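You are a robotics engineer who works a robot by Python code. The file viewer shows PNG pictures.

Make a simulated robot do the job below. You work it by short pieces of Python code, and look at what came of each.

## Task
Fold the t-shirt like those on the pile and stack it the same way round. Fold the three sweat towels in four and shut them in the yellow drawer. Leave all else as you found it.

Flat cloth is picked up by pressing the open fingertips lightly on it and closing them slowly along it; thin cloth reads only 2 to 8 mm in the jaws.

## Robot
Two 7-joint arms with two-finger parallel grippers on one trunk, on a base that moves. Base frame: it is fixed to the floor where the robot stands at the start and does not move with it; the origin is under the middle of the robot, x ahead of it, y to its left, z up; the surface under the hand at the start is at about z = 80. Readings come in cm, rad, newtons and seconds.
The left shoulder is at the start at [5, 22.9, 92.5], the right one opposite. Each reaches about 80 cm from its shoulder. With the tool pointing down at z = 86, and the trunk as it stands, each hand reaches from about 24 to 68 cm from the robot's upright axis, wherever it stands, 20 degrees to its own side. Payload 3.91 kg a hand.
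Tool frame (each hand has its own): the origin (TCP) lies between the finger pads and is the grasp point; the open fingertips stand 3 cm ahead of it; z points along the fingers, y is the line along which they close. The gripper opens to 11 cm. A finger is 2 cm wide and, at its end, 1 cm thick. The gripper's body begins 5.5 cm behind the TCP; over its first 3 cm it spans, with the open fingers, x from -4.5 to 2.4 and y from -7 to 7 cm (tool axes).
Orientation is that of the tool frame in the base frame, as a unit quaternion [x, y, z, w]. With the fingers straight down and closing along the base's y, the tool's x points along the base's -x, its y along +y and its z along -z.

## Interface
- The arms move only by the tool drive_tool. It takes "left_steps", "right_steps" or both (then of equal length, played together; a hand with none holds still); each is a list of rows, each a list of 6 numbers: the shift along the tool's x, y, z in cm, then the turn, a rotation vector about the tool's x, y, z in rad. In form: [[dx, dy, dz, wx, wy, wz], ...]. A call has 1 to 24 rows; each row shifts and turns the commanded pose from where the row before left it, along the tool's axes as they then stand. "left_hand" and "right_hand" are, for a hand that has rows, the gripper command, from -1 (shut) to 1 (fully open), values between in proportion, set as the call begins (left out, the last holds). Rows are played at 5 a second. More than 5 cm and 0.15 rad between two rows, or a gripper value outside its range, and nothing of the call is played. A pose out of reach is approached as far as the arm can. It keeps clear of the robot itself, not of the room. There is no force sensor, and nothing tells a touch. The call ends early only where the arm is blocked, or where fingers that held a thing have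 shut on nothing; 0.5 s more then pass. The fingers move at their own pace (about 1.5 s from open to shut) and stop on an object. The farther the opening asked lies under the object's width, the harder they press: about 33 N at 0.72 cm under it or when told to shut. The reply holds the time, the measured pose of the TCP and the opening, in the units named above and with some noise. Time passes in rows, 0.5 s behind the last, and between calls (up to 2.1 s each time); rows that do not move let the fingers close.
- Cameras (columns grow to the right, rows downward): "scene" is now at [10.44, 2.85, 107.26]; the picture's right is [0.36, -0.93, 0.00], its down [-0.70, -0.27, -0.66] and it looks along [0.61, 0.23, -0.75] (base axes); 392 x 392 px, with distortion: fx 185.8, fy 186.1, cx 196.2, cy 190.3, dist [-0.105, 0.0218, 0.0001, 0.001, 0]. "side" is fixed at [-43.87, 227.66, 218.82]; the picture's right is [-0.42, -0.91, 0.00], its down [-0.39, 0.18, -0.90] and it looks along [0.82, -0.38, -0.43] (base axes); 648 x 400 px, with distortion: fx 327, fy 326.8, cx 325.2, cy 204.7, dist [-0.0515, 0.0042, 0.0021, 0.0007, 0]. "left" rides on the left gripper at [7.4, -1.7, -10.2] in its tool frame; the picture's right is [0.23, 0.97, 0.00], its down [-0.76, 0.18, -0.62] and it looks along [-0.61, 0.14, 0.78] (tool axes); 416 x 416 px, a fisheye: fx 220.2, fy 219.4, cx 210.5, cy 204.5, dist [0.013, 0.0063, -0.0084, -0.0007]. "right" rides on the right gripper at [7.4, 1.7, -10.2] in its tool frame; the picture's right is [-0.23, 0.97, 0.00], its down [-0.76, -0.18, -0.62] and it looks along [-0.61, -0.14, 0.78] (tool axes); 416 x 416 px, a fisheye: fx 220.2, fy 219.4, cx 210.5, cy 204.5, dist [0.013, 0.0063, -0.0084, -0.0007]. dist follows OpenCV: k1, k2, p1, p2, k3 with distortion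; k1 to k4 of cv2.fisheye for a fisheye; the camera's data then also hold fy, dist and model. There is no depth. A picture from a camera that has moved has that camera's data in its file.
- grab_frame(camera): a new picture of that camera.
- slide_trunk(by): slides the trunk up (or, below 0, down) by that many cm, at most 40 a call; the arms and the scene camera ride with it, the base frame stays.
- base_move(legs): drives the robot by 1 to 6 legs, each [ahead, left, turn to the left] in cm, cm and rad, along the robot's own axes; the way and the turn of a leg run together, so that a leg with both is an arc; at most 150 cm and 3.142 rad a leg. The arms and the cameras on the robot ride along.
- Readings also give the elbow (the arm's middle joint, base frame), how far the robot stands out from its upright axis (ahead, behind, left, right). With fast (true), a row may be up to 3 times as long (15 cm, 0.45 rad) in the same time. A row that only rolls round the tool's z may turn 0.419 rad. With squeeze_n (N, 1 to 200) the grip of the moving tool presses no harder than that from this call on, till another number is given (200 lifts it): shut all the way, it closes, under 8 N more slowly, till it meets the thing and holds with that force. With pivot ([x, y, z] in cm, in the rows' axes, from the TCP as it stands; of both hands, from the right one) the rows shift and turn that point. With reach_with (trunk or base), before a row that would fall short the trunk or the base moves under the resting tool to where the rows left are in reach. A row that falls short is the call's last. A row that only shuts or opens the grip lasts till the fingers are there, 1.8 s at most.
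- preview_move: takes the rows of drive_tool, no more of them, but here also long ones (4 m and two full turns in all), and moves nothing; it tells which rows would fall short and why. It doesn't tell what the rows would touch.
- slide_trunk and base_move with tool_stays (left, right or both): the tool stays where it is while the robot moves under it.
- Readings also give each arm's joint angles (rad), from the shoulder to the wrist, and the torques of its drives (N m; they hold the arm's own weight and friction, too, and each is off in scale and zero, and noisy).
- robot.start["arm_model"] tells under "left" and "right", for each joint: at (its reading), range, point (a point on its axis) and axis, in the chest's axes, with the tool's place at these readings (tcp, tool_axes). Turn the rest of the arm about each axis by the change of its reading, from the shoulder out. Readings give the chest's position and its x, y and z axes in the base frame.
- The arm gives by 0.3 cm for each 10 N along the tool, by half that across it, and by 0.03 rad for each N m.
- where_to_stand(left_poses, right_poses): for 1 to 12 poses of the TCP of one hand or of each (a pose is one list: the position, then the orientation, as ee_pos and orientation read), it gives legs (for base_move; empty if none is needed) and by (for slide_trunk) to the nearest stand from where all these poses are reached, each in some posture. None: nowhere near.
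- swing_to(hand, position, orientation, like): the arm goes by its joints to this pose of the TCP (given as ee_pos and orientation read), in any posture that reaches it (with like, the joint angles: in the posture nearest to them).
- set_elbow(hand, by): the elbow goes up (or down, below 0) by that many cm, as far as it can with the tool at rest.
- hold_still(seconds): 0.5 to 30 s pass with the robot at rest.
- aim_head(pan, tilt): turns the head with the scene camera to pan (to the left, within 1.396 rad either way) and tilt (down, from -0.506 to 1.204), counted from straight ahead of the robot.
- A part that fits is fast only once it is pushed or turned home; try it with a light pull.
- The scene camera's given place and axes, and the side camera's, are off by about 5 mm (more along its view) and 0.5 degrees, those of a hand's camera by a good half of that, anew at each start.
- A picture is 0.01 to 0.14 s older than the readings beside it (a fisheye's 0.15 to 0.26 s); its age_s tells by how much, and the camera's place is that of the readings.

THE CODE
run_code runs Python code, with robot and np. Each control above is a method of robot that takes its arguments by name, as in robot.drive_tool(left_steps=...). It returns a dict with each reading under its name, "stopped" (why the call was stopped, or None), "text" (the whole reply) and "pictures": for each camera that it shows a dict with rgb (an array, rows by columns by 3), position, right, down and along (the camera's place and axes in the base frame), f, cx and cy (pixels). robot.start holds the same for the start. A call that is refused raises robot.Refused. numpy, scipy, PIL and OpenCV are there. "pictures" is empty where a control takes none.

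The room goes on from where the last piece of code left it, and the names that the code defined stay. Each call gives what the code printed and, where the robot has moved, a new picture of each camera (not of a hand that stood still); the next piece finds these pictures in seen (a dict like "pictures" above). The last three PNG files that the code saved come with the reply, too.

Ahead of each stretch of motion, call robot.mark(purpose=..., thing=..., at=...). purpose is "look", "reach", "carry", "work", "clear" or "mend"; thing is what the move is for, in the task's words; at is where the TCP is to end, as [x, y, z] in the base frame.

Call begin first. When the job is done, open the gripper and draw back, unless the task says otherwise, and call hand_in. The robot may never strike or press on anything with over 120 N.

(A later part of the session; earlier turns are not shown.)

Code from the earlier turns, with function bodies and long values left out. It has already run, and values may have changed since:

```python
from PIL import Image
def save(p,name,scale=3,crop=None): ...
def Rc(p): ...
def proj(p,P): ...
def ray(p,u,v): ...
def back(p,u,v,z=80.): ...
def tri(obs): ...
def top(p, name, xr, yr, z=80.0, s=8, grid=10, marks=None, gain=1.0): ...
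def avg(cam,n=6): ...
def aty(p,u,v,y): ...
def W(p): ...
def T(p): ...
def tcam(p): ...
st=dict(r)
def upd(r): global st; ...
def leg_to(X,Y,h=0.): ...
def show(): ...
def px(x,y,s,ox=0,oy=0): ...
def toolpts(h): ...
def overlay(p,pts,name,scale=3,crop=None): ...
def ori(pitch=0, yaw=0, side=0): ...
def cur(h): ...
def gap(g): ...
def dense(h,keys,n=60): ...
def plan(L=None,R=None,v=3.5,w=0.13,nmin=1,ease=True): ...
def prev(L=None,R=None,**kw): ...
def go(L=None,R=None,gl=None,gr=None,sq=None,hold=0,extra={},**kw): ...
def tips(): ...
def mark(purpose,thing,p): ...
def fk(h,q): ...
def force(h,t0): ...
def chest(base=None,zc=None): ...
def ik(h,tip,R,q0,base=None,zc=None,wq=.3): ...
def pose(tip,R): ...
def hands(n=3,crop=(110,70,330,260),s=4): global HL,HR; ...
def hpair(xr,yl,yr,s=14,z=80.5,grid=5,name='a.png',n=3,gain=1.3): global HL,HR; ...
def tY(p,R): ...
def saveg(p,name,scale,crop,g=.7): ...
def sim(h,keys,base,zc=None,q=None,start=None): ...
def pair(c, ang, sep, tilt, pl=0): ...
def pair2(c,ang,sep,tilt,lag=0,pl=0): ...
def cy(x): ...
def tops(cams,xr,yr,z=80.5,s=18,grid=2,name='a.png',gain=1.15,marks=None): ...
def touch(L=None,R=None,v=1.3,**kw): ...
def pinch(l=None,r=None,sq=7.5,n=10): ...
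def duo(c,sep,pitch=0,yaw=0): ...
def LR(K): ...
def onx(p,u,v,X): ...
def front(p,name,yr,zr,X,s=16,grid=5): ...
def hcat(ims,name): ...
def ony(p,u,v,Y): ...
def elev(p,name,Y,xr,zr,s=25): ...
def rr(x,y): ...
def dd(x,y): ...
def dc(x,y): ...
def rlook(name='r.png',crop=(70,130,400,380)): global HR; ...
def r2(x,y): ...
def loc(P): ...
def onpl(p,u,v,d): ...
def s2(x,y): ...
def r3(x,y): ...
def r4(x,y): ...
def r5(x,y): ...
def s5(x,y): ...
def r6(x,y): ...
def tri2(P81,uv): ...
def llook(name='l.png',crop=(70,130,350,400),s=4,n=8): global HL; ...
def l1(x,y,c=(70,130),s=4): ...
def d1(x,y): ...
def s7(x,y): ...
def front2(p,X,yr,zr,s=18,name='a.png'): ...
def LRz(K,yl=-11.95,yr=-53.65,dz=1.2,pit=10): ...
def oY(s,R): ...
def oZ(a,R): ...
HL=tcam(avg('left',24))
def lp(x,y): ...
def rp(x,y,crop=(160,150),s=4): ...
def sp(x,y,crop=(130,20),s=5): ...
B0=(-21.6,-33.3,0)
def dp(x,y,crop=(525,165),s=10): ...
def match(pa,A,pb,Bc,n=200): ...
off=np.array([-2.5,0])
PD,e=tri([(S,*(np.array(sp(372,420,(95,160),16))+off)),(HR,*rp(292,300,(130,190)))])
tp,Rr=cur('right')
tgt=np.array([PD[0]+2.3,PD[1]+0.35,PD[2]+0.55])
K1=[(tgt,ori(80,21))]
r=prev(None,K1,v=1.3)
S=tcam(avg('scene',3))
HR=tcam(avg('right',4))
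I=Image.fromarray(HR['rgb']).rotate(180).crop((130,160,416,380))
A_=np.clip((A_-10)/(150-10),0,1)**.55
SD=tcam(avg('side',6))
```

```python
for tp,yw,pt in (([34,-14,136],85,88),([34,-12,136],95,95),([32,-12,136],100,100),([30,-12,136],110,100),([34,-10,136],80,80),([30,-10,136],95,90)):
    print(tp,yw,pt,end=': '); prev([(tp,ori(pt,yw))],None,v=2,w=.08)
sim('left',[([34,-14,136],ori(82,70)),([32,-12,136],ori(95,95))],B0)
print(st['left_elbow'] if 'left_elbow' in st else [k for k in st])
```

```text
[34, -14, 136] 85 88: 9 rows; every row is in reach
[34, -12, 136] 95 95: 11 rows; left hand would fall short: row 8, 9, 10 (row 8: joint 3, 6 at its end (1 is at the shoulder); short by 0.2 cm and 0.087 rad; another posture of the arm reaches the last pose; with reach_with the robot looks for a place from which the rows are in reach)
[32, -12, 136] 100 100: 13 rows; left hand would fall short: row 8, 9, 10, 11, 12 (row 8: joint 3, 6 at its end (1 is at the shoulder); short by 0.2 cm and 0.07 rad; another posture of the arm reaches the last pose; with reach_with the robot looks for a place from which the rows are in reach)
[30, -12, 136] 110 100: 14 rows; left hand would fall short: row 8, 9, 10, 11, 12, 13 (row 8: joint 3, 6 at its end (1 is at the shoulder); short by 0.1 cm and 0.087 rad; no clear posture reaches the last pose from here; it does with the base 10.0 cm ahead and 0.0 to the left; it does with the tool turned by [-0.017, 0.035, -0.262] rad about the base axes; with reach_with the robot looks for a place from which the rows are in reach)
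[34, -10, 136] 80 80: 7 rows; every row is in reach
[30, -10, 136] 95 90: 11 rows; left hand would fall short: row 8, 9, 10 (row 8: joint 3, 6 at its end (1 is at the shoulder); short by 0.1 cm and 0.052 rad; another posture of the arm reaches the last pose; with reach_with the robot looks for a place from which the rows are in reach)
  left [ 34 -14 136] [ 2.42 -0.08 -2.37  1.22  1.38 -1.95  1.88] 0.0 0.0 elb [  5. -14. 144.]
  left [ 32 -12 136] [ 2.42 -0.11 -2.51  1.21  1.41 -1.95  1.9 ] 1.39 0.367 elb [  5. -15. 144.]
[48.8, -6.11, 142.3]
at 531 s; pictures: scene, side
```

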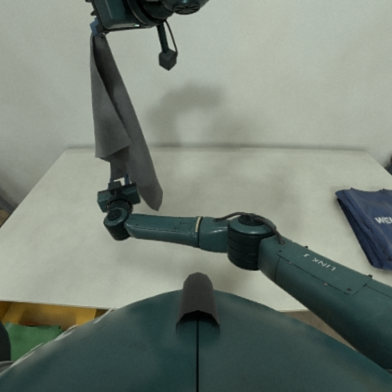

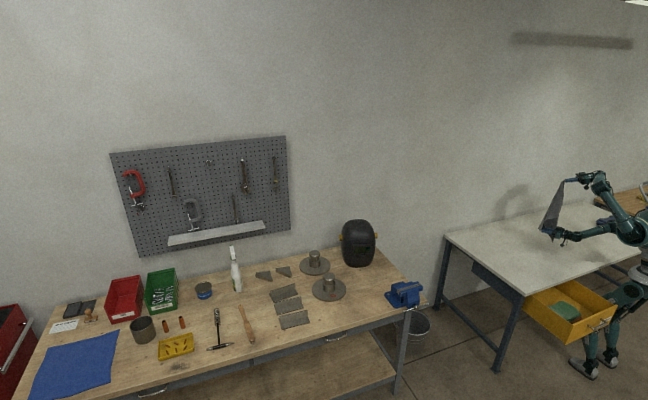

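```python
KL=[([34,-14,136],ori(80,65)),([34,-14,136],ori(88,85))]
KR=[([28.5,-9,96.7],ori(80,22)),([23.5,-12,96.8],ori(82,22))]
r=prev(KL,KR,v=1.6,w=.07)
if 'every row' in r['text']:
    mark('mend','grey sweat towel',KR[-1][0])
    go(KL,KR,v=1.6,w=.07)
    upd(robot.hold_still(seconds=4))
    tips()
    S=tcam(avg('scene',3)); saveg(S,'b.png',10,(85,130,185,230),g=.7)
    rlook('r.png',crop=(110,170,340,390))
    SD=tcam(avg('side',6)); saveg(SD,'c.png',16,(530,205,590,255),g=.6)
```

```text
11 rows; every row is in reach
left tip [ 34.11 -13.82 136.04] z [ 0.16  0.98 -0.06] y [-0.99  0.16  0.  ] gap 0.39 tq [14.24, 3.92, 0.06, -4.99, -0.97, -0.33, 0.03]
right tip [ 23.49 -11.98  96.77] z [ 0.92  0.37 -0.14] y [-0.38  0.93  0.  ] gap 3.68 tq [9.22, -5.75, 4.12, 4.42, -0.93, -0.1, 0.0]
at 538 s; pictures: scene, right, left, side, b.png, r.png, c.png
```

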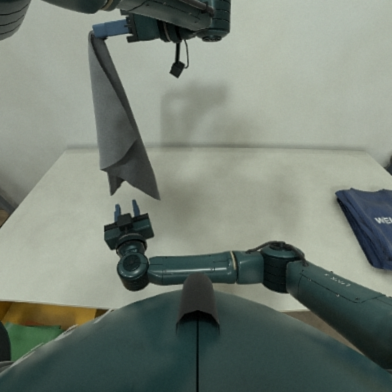

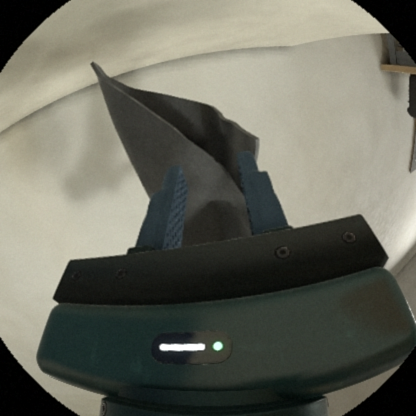

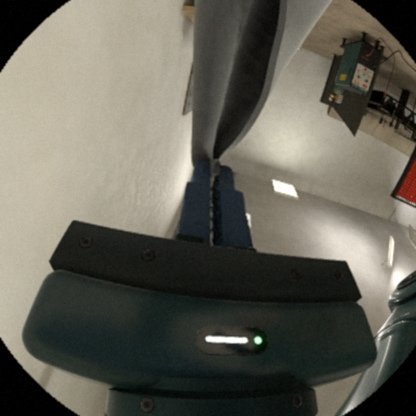

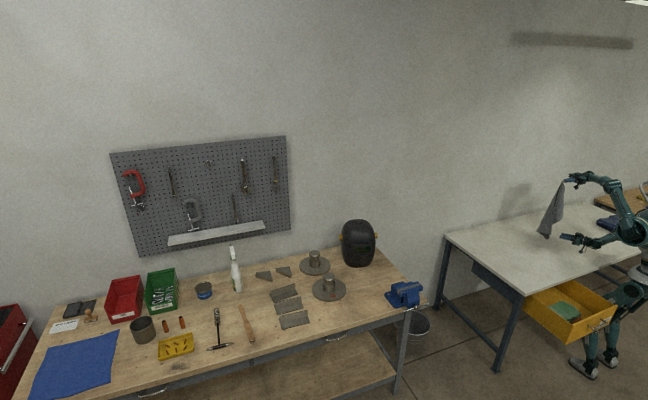

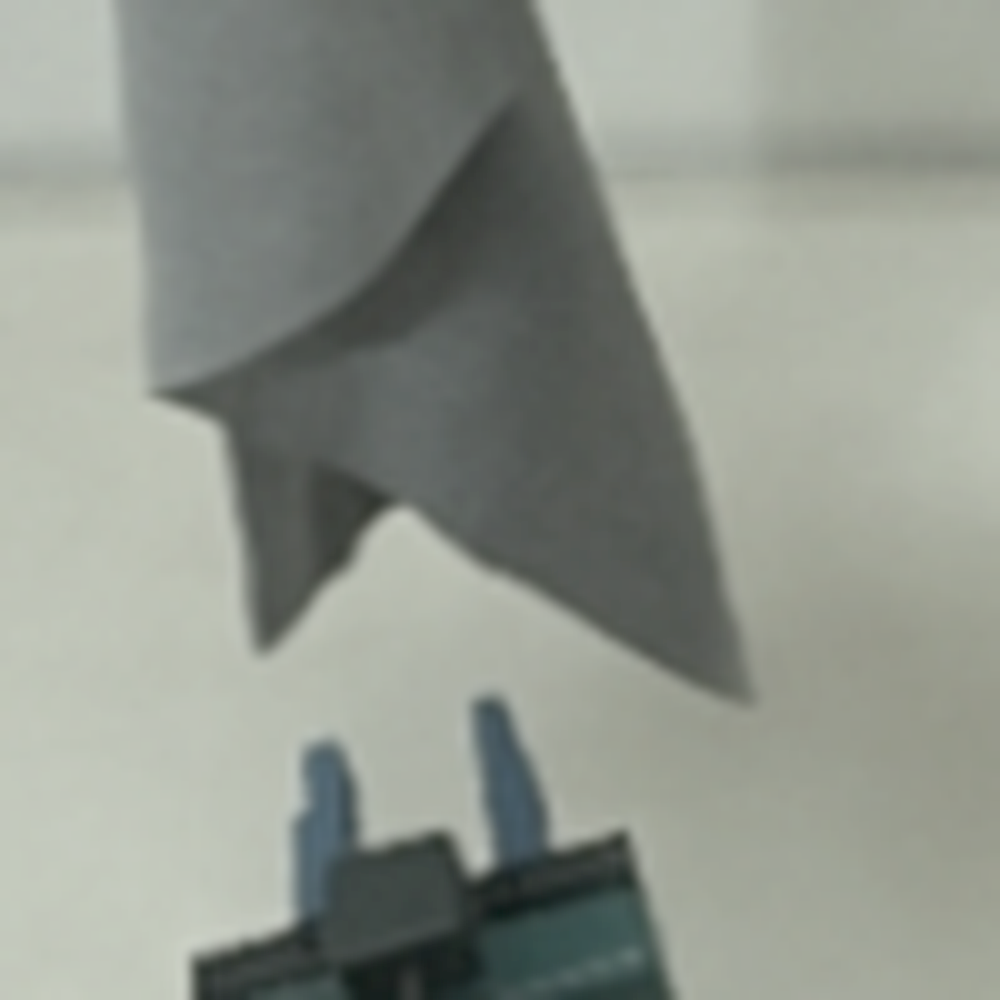

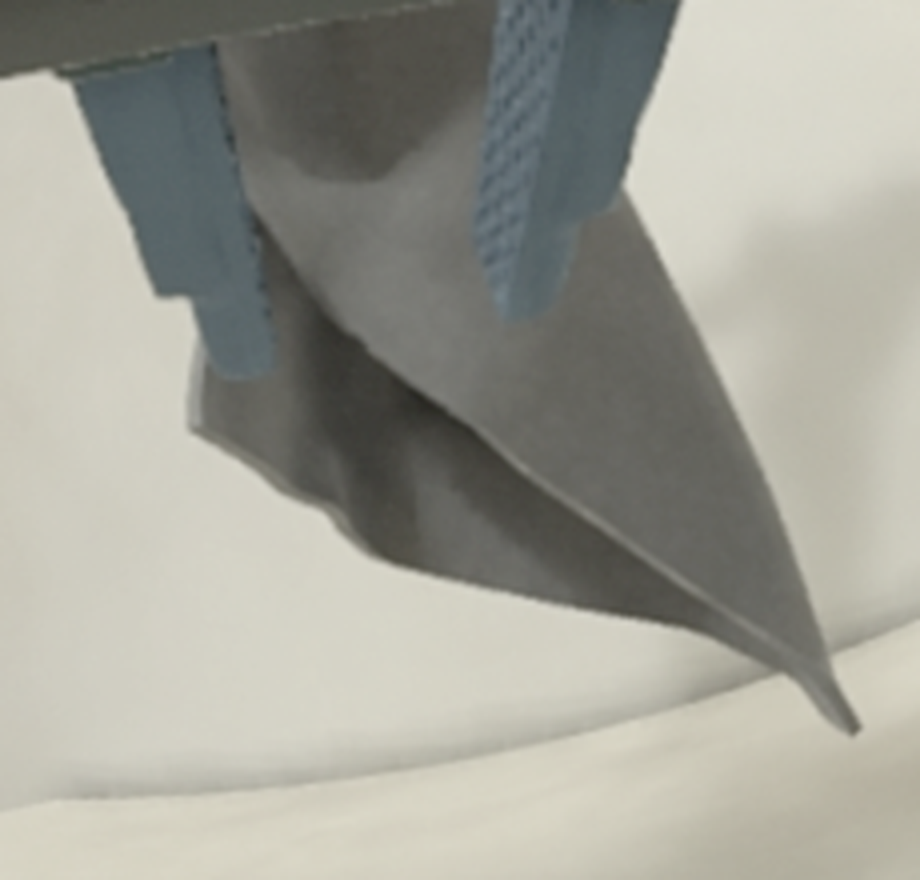

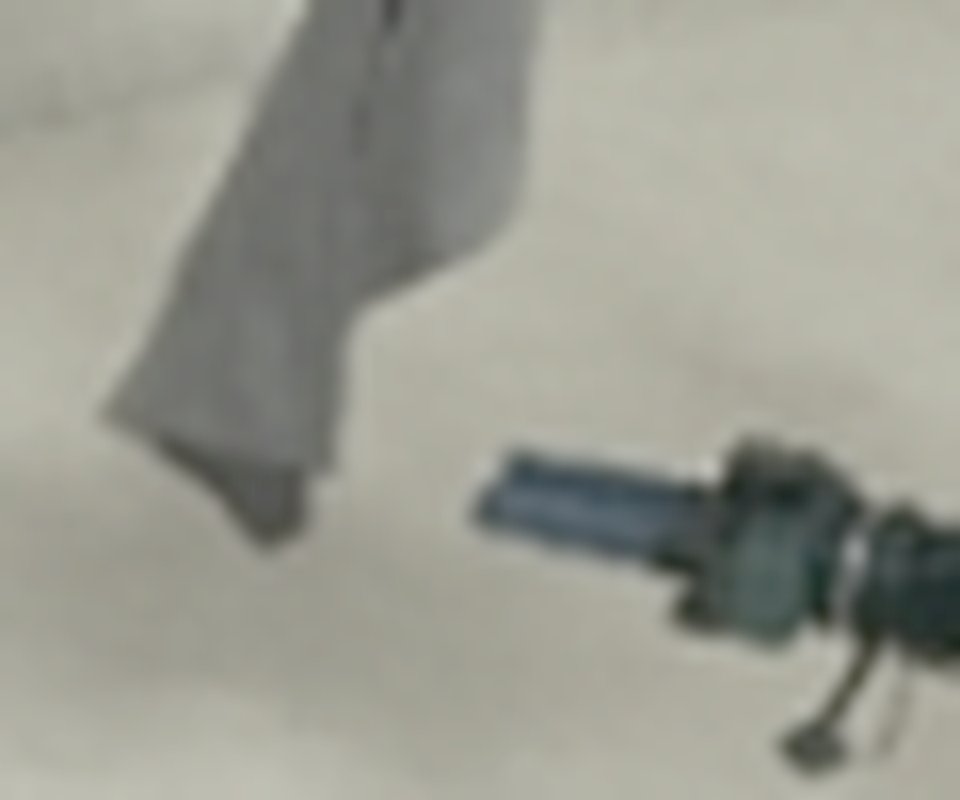

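```python
cS=(85,130); cR=(110,170)
PD,e=tri([(S,*(np.array(sp(260,658,cS,10))+off)),(HR,*rp(190,430,cR))]); print('D',PD.round(2),e, ((proj(SD,PD)+.5-[530,205])*16).round())
E=match(S,[np.array(sp(*p,cS,10))+off for p in [(310,600),(350,560),(385,515)]],HR,[rp(*p,cR) for p in [(190,430),(280,490),(330,512),(375,555),(440,575)]])
print('BC'); E=match(S,[np.array(sp(*p,cS,10))+off for p in [(560,600),(480,565),(410,510),(330,462)]],HR,[rp(*p,cR) for p in [(790,665),(620,535),(520,465),(420,385),(330,315),(255,210)]])
for i in range(4):
    p=tcam(avg('scene',1)); g=p['rgb'][185:202,104:118].astype(float).mean(2); ys,xs=np.nonzero(g<120); print(ys.max(),xs[ys==ys.max()].mean())
```

```text
D [27.1  -6.2  96.69] [array([-0.6,  0.2]), array([-2.2,  0.1])] [330. 488.]
[30.9 -6.4 95.4] 0.0
[33.5 -6.7 94.7] 0.1
[36.8 -6.6 93.6] 0.0
BC
[ 33.4 -13.5  92.8] 0.0
[ 32.5 -11.6  95.5] 0.1
[ 32.5 -10.   97.8] 0.2
[ 32.1  -8.2 100.3] 0.0
10 7.0
10 7.0
10 7.0
10 7.0
at 538 s; pictures: none, as the robot has not moved
```

```python
K1=[([24.6,-7.4,97.7],ori(79,25)),([29.6,-5.8,97.0],ori(78,25))]
r=prev(None,K1,v=1.8)
if 'every row' in r['text']:
    mark('reach','grey sweat towel',K1[-1][0])
    go(None,K1,v=1.8,gr=4.4)
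    tips()
    S=tcam(avg('scene',1)); saveg(S,'b.png',16,(85,165,140,220),g=.7)
    HR=tcam(avg('right',2)); I=Image.fromarray((255*(HR['rgb']/255.)**.55).astype(np.uint8)).rotate(180).crop((130,170,290,340)); I.resize((800,850),Image.LANCZOS).save('r.png')
    SD=tcam(avg('side',3)); saveg(SD,'c.png',20,(532,215,577,250),g=.6)
```

```text
7 rows; every row is in reach
left tip [ 34.12 -13.82 136.04] z [ 0.16  0.98 -0.06] y [-0.99  0.16  0.  ] gap 0.39 tq [14.16, 3.98, 0.08, -4.98, -0.99, -0.34, 0.02]
right tip [29.62 -5.84 97.12] z [ 0.89  0.41 -0.2 ] y [-0.42  0.91 -0.  ] gap 4.37 tq [10.25, -6.66, 3.45, 4.45, -0.73, -0.07, -0.13]
at 541 s; pictures: scene, right, side, b.png, r.png, c.png
```

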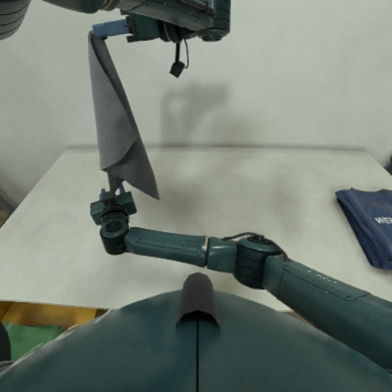

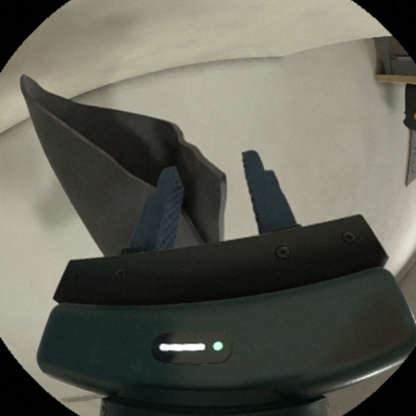

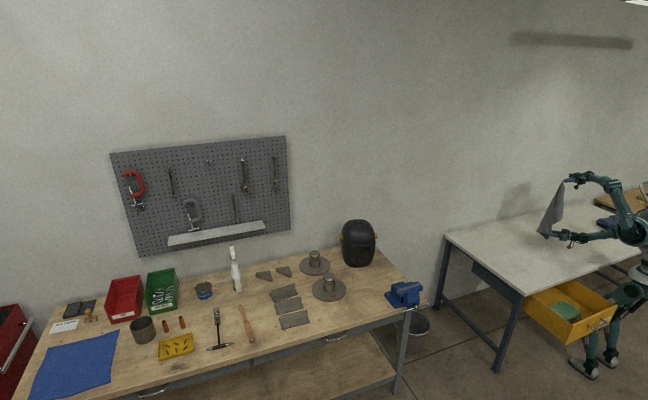

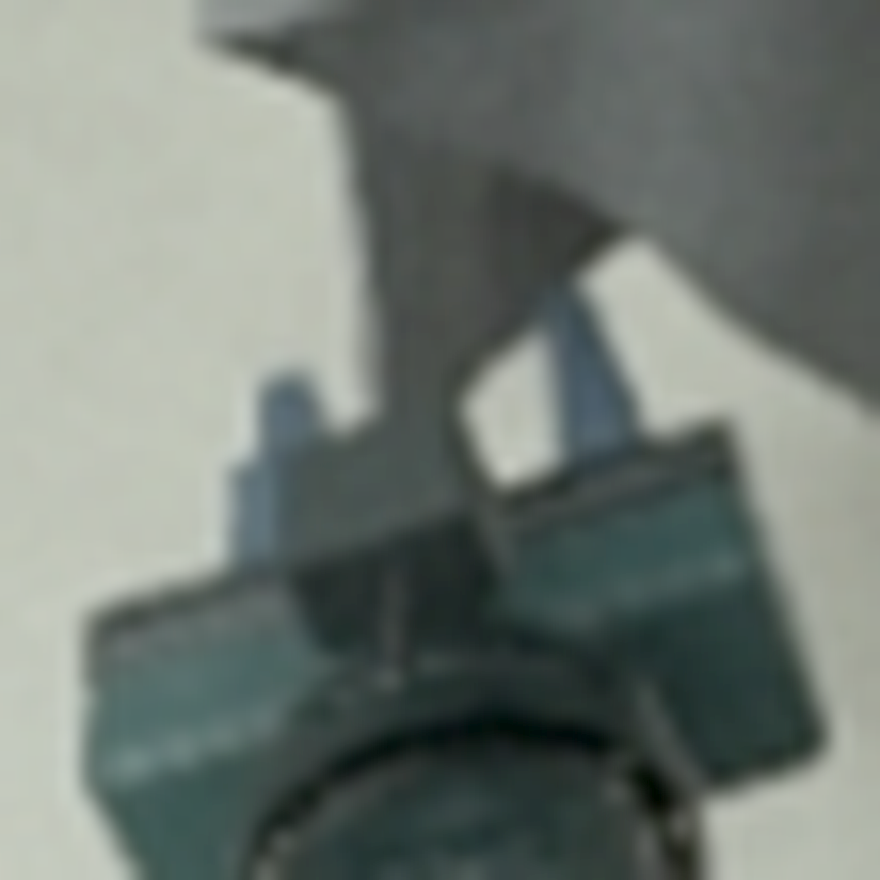

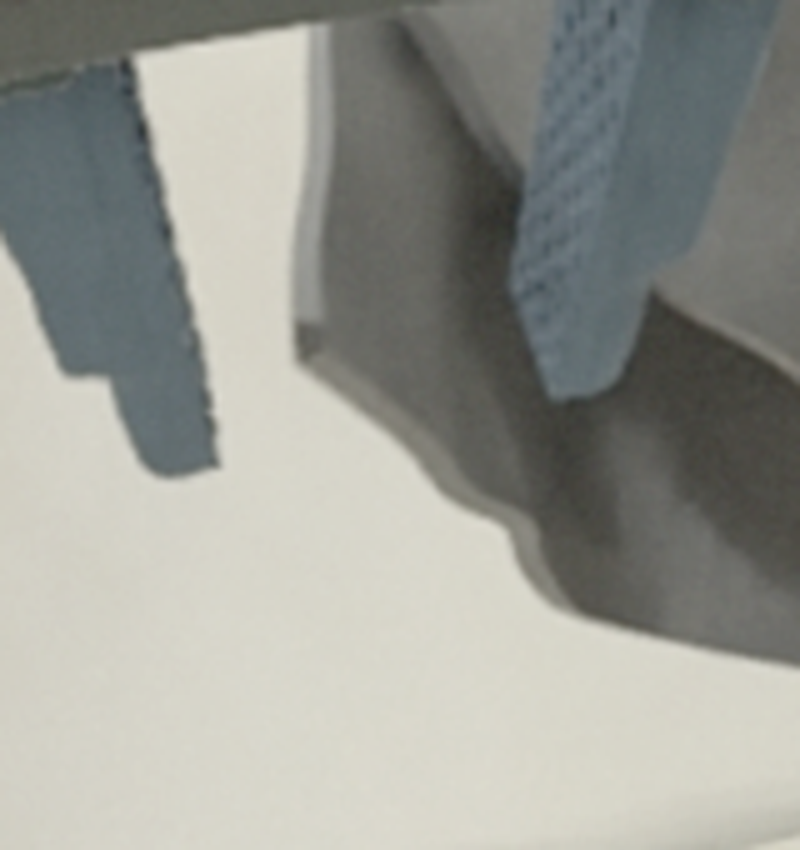

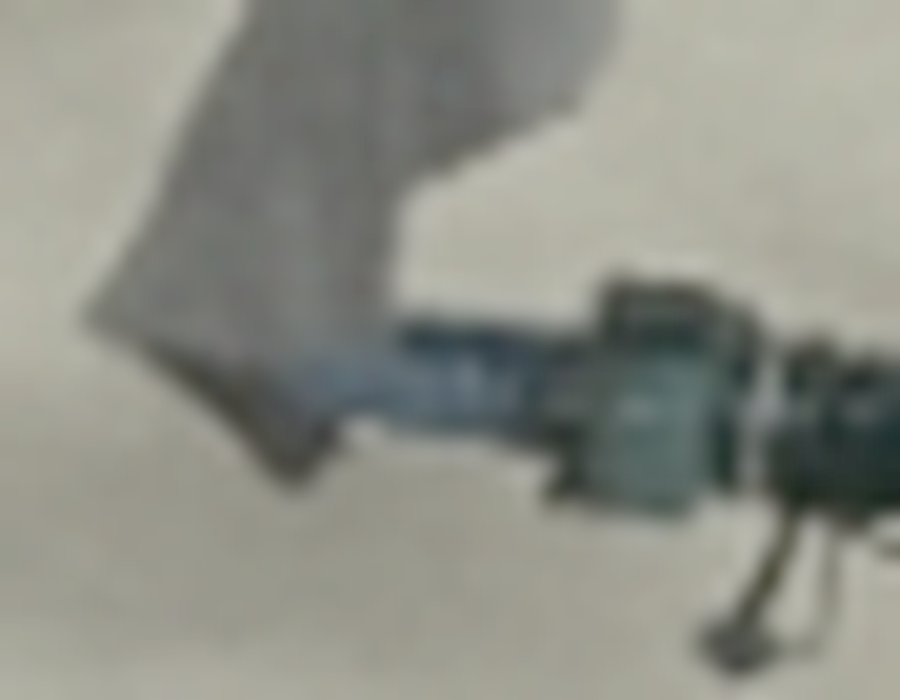

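```python
upd(robot.drive_tool(right_steps=[[0]*6],right_hand=-1,squeeze_n=25))
tips()
HR=tcam(avg('right',2)); I=Image.fromarray((255*(HR['rgb']/255.)**.55).astype(np.uint8)).rotate(180).crop((130,170,290,340)); I.resize((800,850),Image.LANCZOS).save('r.png')
print(np.round(st['left_joint angles'],2),np.round(st['right_joint angles'],2))
```

```text
left tip [ 34.1  -13.82 136.04] z [ 0.16  0.99 -0.06] y [-0.99  0.16  0.01] gap 0.39 tq [14.26, 4.06, 0.17, -4.91, -0.97, -0.31, 0.03]
right tip [29.6  -5.87 97.07] z [ 0.89  0.41 -0.2 ] y [-0.42  0.91 -0.  ] gap 0.3 tq [10.38, -7.15, 3.8, 4.11, -0.84, -0.16, -0.02]
[ 2.33 -0.22 -2.54  0.99  1.45 -2.02  1.82] [ 0.82 -0.32 -1.46  1.16  2.6   1.02 -1.72]
at 543 s; pictures: scene, right, side, r.png
```

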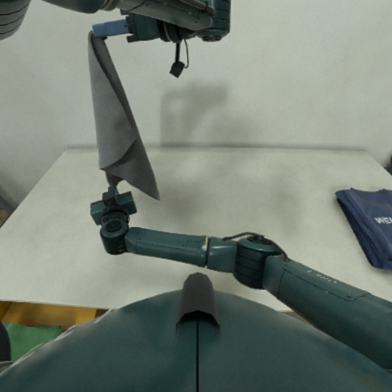

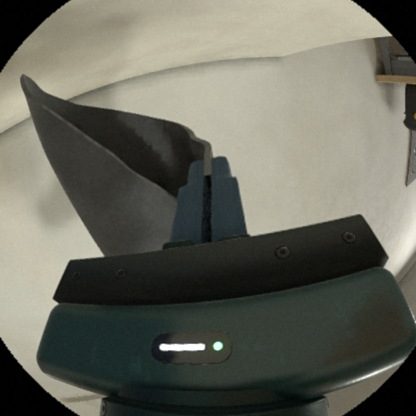

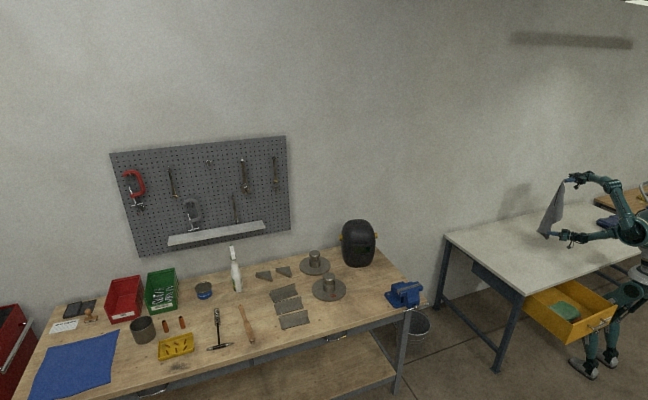

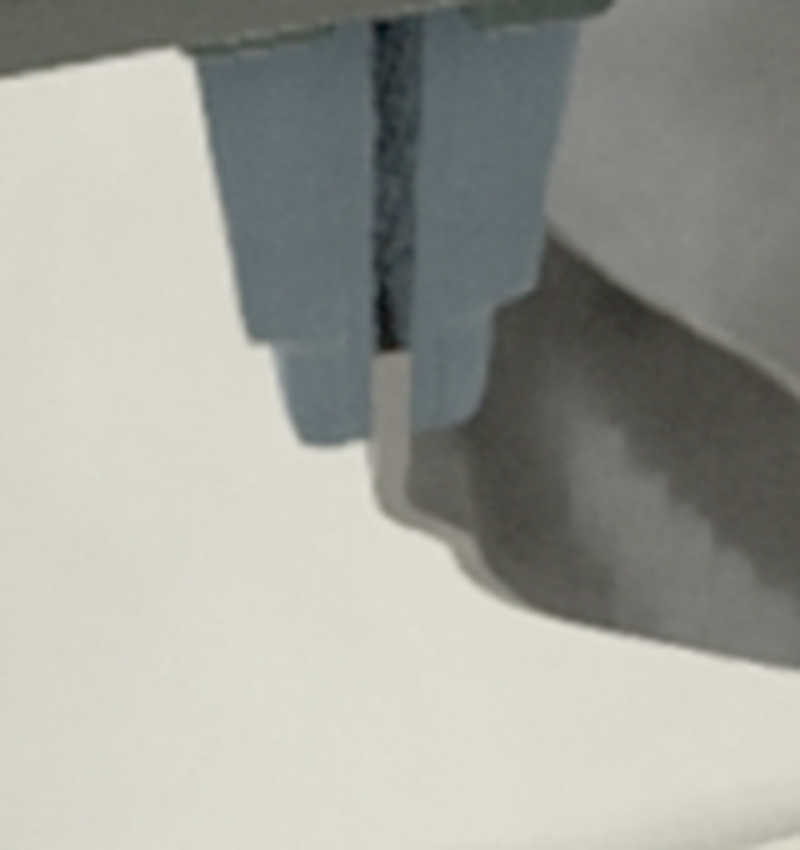

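```python
KL1=[([37,-13,135.5],ori(82,72)),([40,-11,133],ori(76,52))]
KR1=[([26,-11,98],ori(83,34)),([23,-17,101],ori(87,48))]
KL2=[([38,-4,128],ori(62,10)),([31,-3,116],ori(55,-45)),([25,-8,105],ori(66,-85)),([22,-13,100],ori(74,-102))]
KR2=[([21.5,-30,104],ori(86,80)),([22,-38,114],ori(74,92)),([23,-39,125],ori(62,92)),([24,-38,135],ori(54,90))]
prev(KL1,KR1,v=3)
r=prev(KL1+KL2,KR1+KR2,v=4.5,w=.14)
sim('left',KL1+KL2,B0); sim('right',KR1+KR2,B0)
```

```text
6 rows; every row is in reach
25 rows; every row is in reach
  left [ 37. -13. 136.] [ 2.36 -0.15 -2.5   1.04  1.43 -1.86  1.82] 0.0 0.0 elb [  6. -16. 142.]
  left [ 40 -11 133] [ 2.46  0.07 -2.43  1.38  1.32 -1.55  1.86] 0.0 0.0 elb [  4.  -9. 145.]
  left [ 38  -4 128] [ 2.67  0.79 -2.47  1.88  1.18 -0.89  1.36] 0.0 0.0 elb [ -5.  11. 142.]
  left [ 31  -3 116] [ 2.3   1.37 -2.19  1.81  2.18 -0.76 -0.57] 0.0 0.0 elb [-10.  20. 126.]
  left [ 25  -8 105] [ 1.58  1.25 -1.83  1.55  2.8  -1.13 -1.67] 0.0 0.0 elb [ -5.  18. 122.]
  left [ 22 -13 100] [ 1.22  1.06 -1.58  1.4   2.8  -1.34 -1.86] 0.0 0.0 elb [ -1.  16. 116.]
  right [ 26 -11  98] [ 0.79 -0.03 -1.51  1.55  2.55  0.96 -1.72] 0.0 0.0 elb [  6. -53. 100.]
  right [ 23 -17 101] [ 0.85  0.3  -1.53  1.88  2.56  0.72 -1.69] 0.0 0.0 elb [  6. -63. 102.]
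  right [ 22. -30. 104.] [ 0.96  0.81 -1.37  1.92  2.72 -0.31 -1.65] 0.0 0.0 elb [  2. -77. 109.]
  right [ 22 -38 114] [ 1.4   0.98 -1.42  1.87  2.62 -0.79 -1.23] 0.0 0.0 elb [  2. -81. 119.]
  right [ 23 -39 125] [ 1.79  0.9  -1.44  1.74  2.52 -1.04 -0.84] 0.0 0.0 elb [  4. -79. 127.]
  right [ 24 -38 135] [ 2.06  0.7  -1.45  1.46  2.5  -1.28 -0.65] 0.0 0.0 elb [  5. -75. 134.]
at 543 s; pictures: scene, side
```

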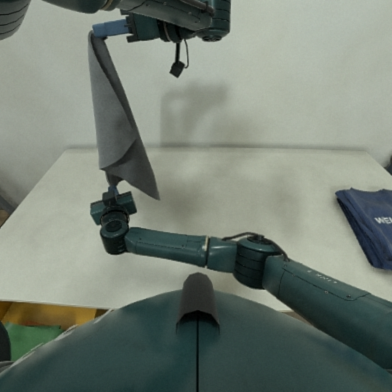

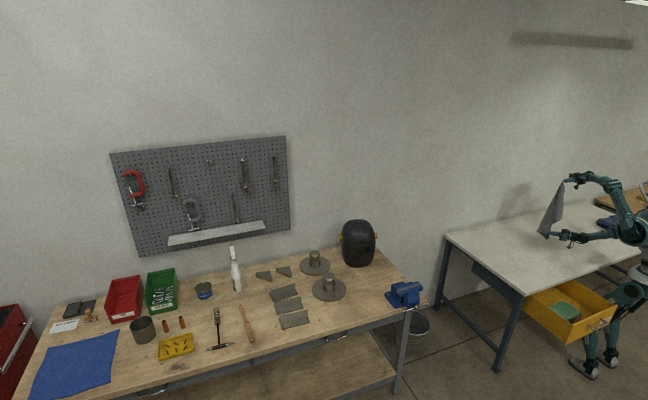

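```python
mark('work','grey sweat towel',KR2[-1][0])
go(KL1,KR1,v=3)
print(st['left_finger_gap'],st['right_finger_gap'])
KL2=[([39,-6,130],ori(64,18)),([32,-2,118],ori(55,-42)),([25,-6,106],ori(66,-85)),([22,-12,100],ori(74,-102))]
r=prev(KL2,KR2,v=3.4,w=.13)
if 'every row' in r['text']:
    go(KL2,KR2,v=3.4,w=.13,gl=4.6)
    upd(robot.hold_still(seconds=4))
    tips()
    S=tcam(avg('scene',3)); saveg(S,'b.png',5,(130,20,270,270),g=.75)
    llook('l.png',crop=(80,150,320,400),n=3)
    rlook('r.png',crop=(110,200,320,416))
```

```text
0.39 0.3
24 rows; every row is in reach
left tip [ 21.88 -11.78 100.04] z [-0.2  -0.94 -0.28] y [ 0.98 -0.21  0.  ] gap 4.55 tq [10.93, 3.47, 5.59, 0.82, 0.96, -0.27, 0.02]
right tip [ 24.14 -38.01 134.99] z [ 0.    0.81 -0.58] y [-1. -0. -0.] gap 0.3 tq [12.34, -0.72, 5.37, -1.29, 0.48, 0.67, -0.01]
at 557 s; pictures: scene, right, left, side, b.png, l.png, r.png
```

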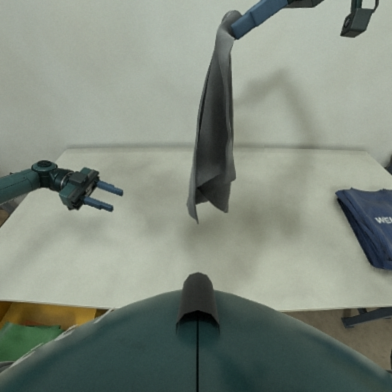

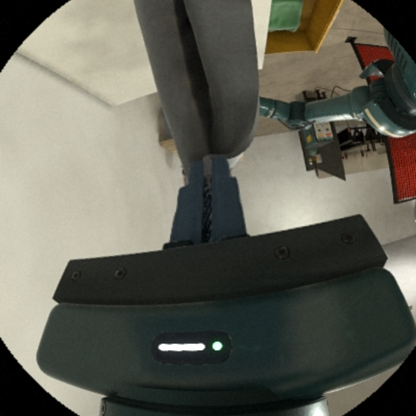

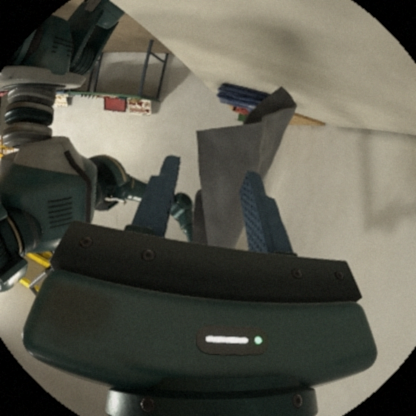

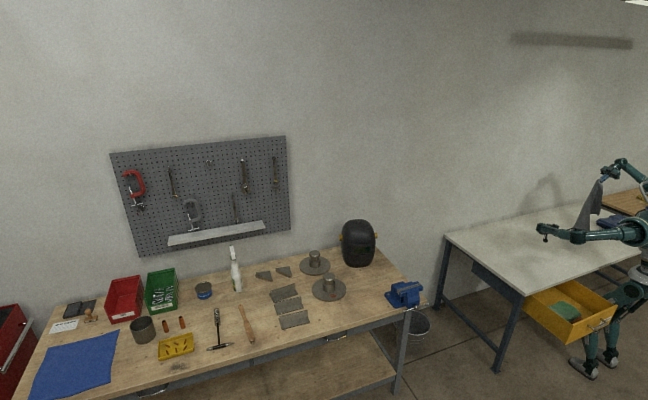

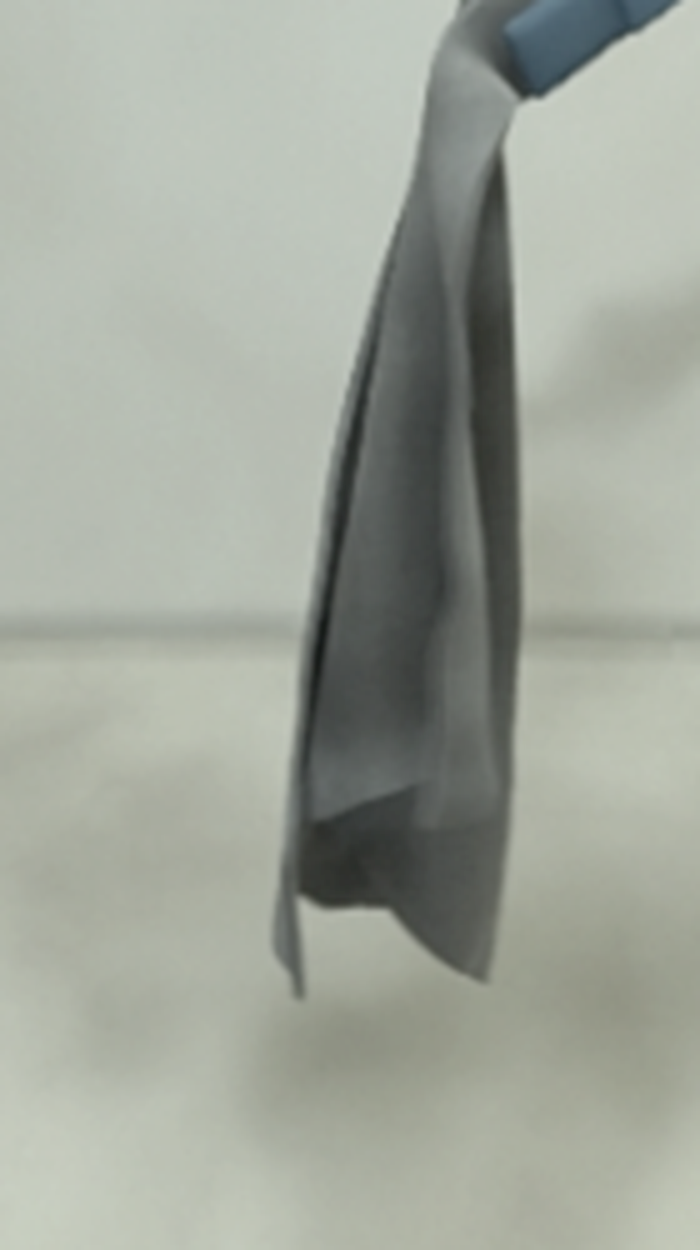

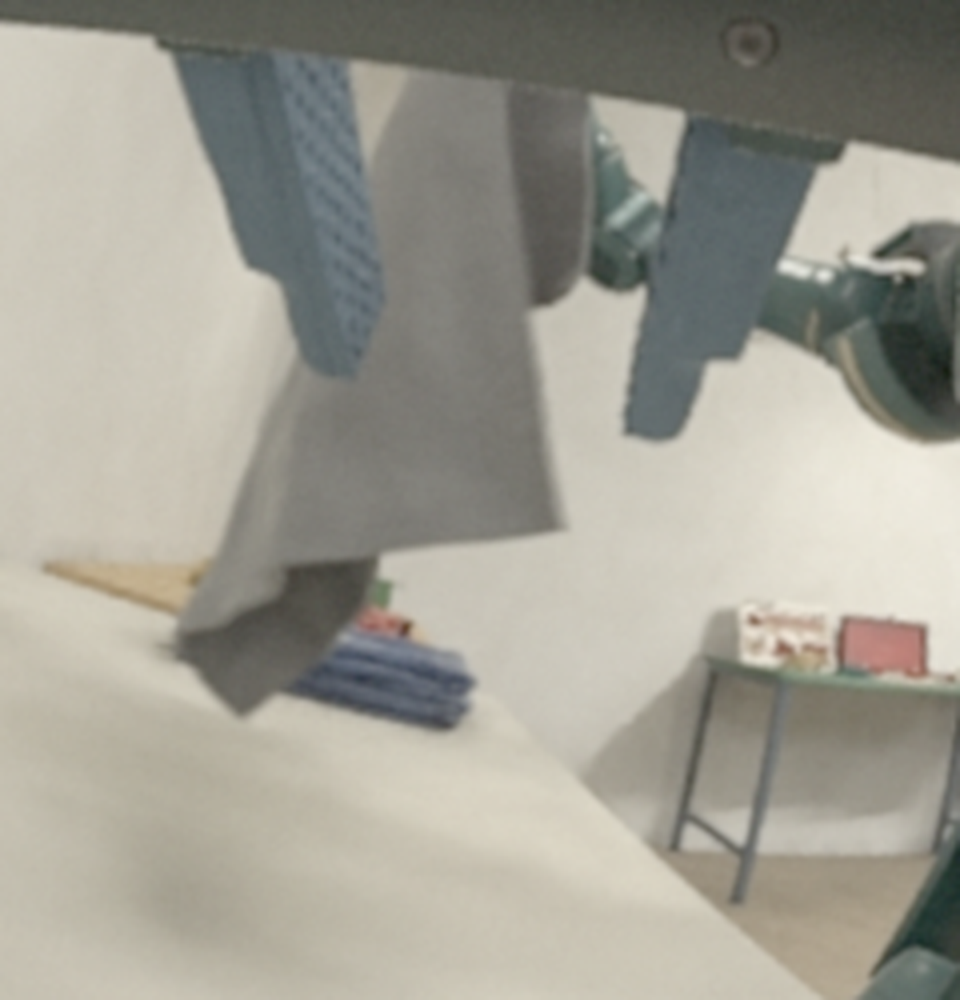

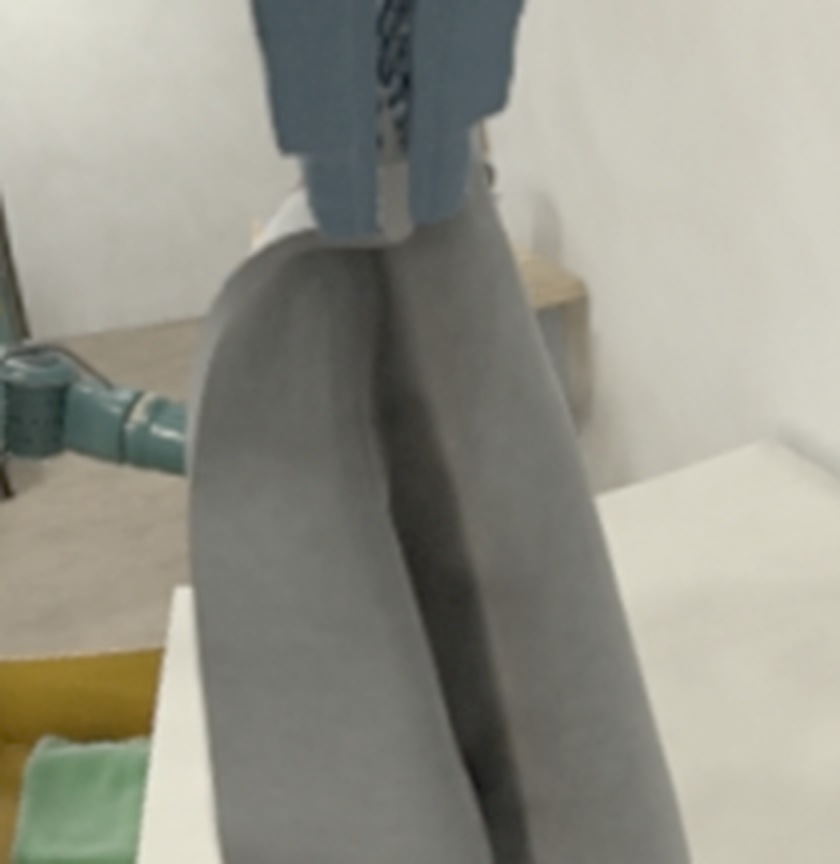

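```python
cS=(130,20)
PA,e=tri([(S,*sp(300,997,cS,5)),(HL,*rp(565,528,(80,150)))]); print('A',PA.round(2),e, np.linalg.norm(PA-cur('right')[0]))
PB,e=tri([(S,*sp(488,982,cS,5)),(HL,*rp(245,716,(80,150)))]); print('B',PB.round(2),e, np.linalg.norm(PB-cur('right')[0]))
KR=[([25,-37,135],ori(54,55)),([26,-36,135],ori(54,20))]
KL=[([21,-13,100],ori(74,-92)),([20,-15,99.5],ori(75,-78))]
r=prev(KL,KR,v=2.5,w=.1)
if 'every row' in r['text']:
    mark('reach','grey sweat towel',KL[-1][0])
    go(KL,KR,v=2.5,w=.1)
    upd(robot.hold_still(seconds=4))
    tips()
    S=tcam(avg('scene',3)); saveg(S,'b.png',7,(100,110,250,250),g=.75)
    llook('l.png',crop=(80,150,320,400),n=3)
```

```text
A [ 16.33 -31.57  99.48] [array([-0.1,  1. ]), array([1. , 1.1])] 36.92459608401366
B [ 27.43 -43.73  86.36] [array([ 0. , -0.6]), array([-0.6, -0.8])] 49.07394521642283
14 rows; every row is in reach
left tip [ 20.02 -15.    99.48] z [ 0.19 -0.95 -0.26] y [ 0.98  0.2  -0.01] gap 4.55 tq [7.72, 6.99, 5.47, 1.99, 0.75, -0.14, 0.02]
right tip [ 25.98 -36.01 135.  ] z [ 0.76  0.27 -0.59] y [-0.34  0.94 -0.  ] gap 0.28 tq [9.05, 0.3, 4.43, -4.71, -0.77, 0.32, -0.01]
at 568 s; pictures: scene, right, left, side, b.png, l.png
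```

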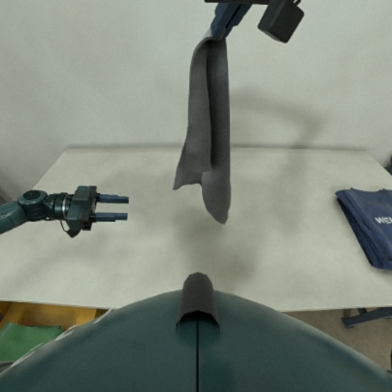

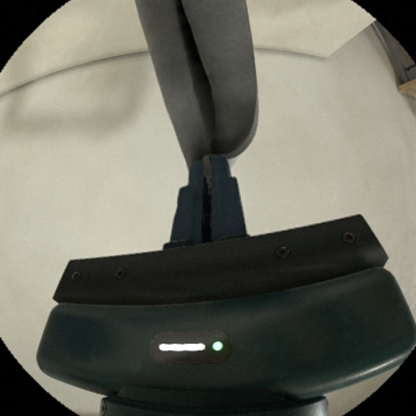

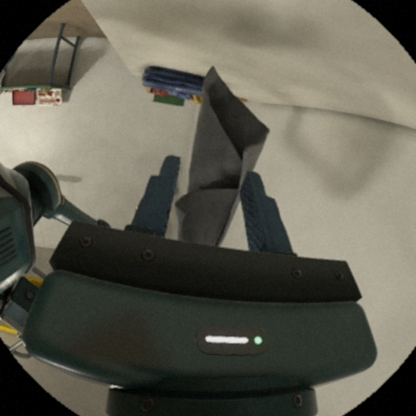

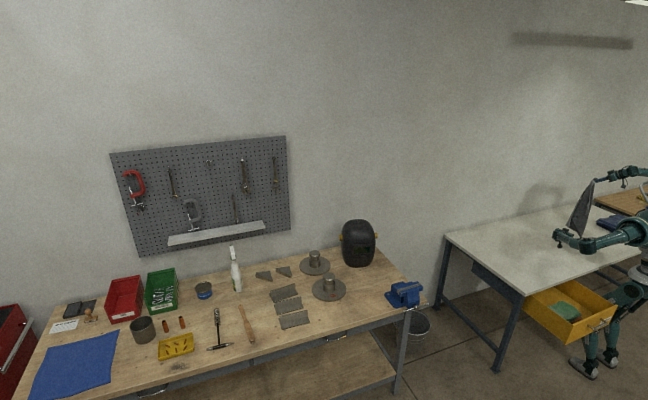

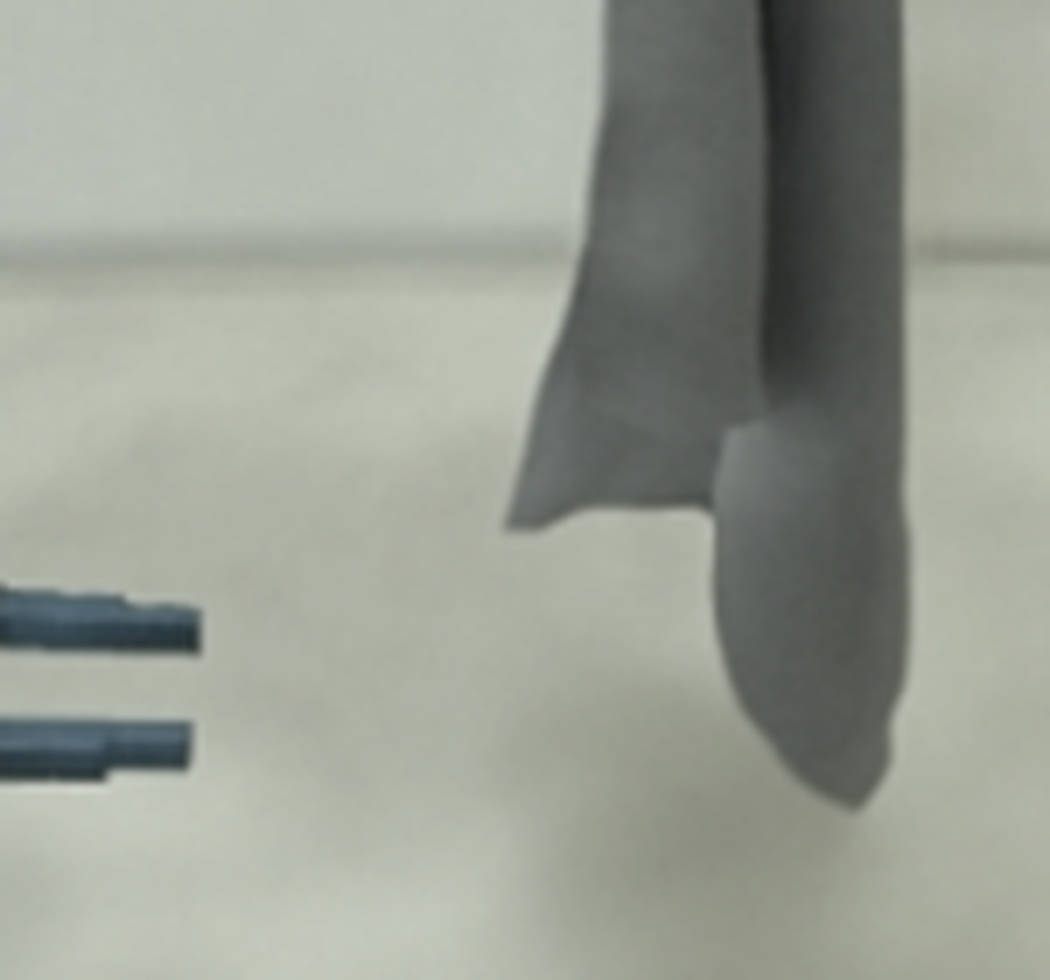

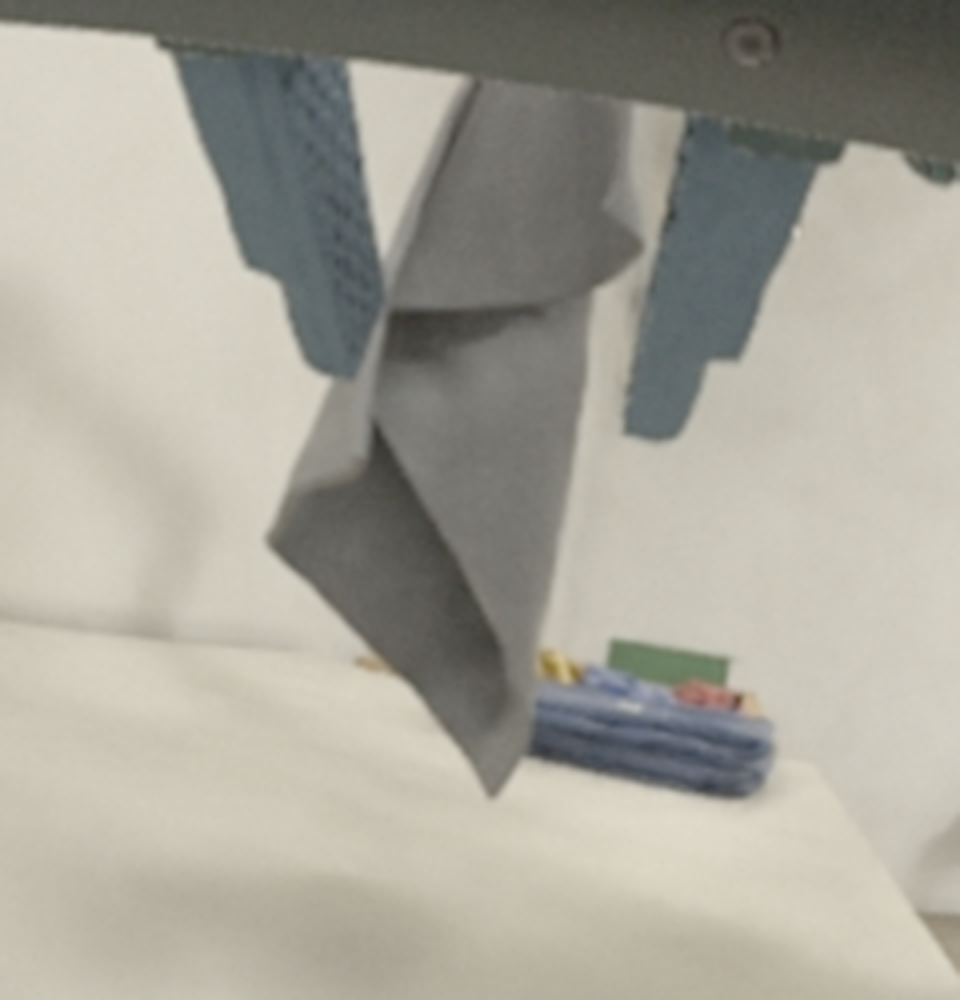

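```python
cS=(100,110); cL=(80,150)
tp,Rl=cur('left')
print('fingertip centres in scene',[((proj(S,tp+s*2.8*Rl[:,1])+.5-cS)*7).round() for s in (1,-1)])
PA,e=tri([(S,*sp(503,530,cS,7)),(HL,*rp(362,462,cL))]); print('A',PA.round(2),e, np.linalg.norm(PA-cur('right')[0]))
E=match(S,[sp(*p,cS,7) for p in [(545,530),(590,508),(700,508)]],HL,[rp(*p,cL) for p in [(362,462),(340,480),(310,490),(290,515),(268,542)]])
E=match(S,[sp(*p,cS,7) for p in [(520,470),(540,390),(575,300)]],HL,[rp(*p,cL) for p in [(362,462),(370,420),(380,350),(392,290),(420,210)]])
I=Image.fromarray(HL['rgb']).rotate(180).crop((135,205,205,300)); A_=np.asarray(I).astype(float); A_=np.clip((A_-15)/(150-15),0,1)**.6
Image.fromarray((255*A_).astype(np.uint8)).resize((70*10,95*10),Image.LANCZOS).save('l.png')
for i in range(4):
    p=tcam(avg('scene',1)); g=p['rgb'][178:195,165:180].astype(float).mean(2); ys,xs=np.nonzero(g<120); print(ys.max(),xs.min())
```

```text
fingertip centres in scene [array([196., 635.]), array([188., 749.])]
A [ 27.95 -26.25  99.44] [array([0.7, 1.6]), array([2. , 3.4])] 36.92469728323082
[ 29.9 -27.6  98. ] 1.4
[ 31.  -29.5  98.2] 2.0
[ 34.4 -34.2  95.6] 2.5
[ 28.4 -27.  103. ] 0.0
[ 29.1 -28.  106.4] 0.0
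[ 29.8 -29.6 109.8] 1.6
11 8
11 8
11 8
11 8
at 568 s; pictures: l.png
```

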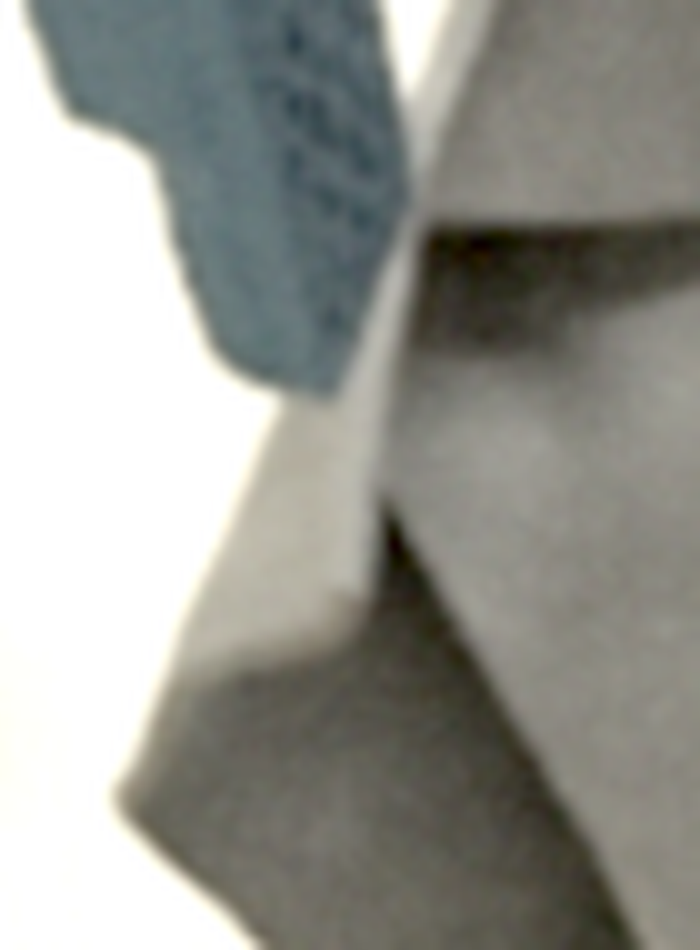

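```python
PA=ony(HL,*rp(364,461,cL),-26.2); print(PA.round(2))
yw=-60; d=np.array([np.cos(np.radians(yw)),np.sin(np.radians(yw)),0])
KL=[(PA-6*d+[0,0,1.3],ori(75,-66)),(PA-1.8*d+[0,0,.9],ori(75,yw))]
fin=(PA+2.3*d+[0,0,.25],ori(75,yw))
r=prev(KL+[fin],None,v=2.5)
prev(KL+[fin,([25,-19,106],ori(50,-80)),([22,-13,113],ori(12,-90))],None,v=3.5)
if 'every row' in r['text']:
    mark('reach','grey sweat towel',fin[0])
    go(KL,None,v=2.5)
    tips()
    HL0=HL
    S=tcam(avg('scene',2)); saveg(S,'b.png',14,(130,150,200,215),g=.7)
    llook('l.png',crop=(130,180,290,320),s=6,n=3)
```

```text
[ 27.47 -26.2   99.11]
8 rows; every row is in reach
16 rows; every row is in reach
left tip [ 26.6  -24.73  99.99] z [ 0.48 -0.84 -0.26] y [0.87 0.5  0.  ] gap 4.55 tq [9.91, 3.51, 5.49, 2.54, 0.11, 0.53, 0.05]
right tip [ 25.97 -35.99 135.  ] z [ 0.76  0.27 -0.59] y [-0.34  0.94 -0.  ] gap 0.28 tq [8.82, 0.59, 5.27, -4.8, -0.73, 0.34, 0.0]
at 570 s; pictures: scene, left, side, b.png, l.png
```

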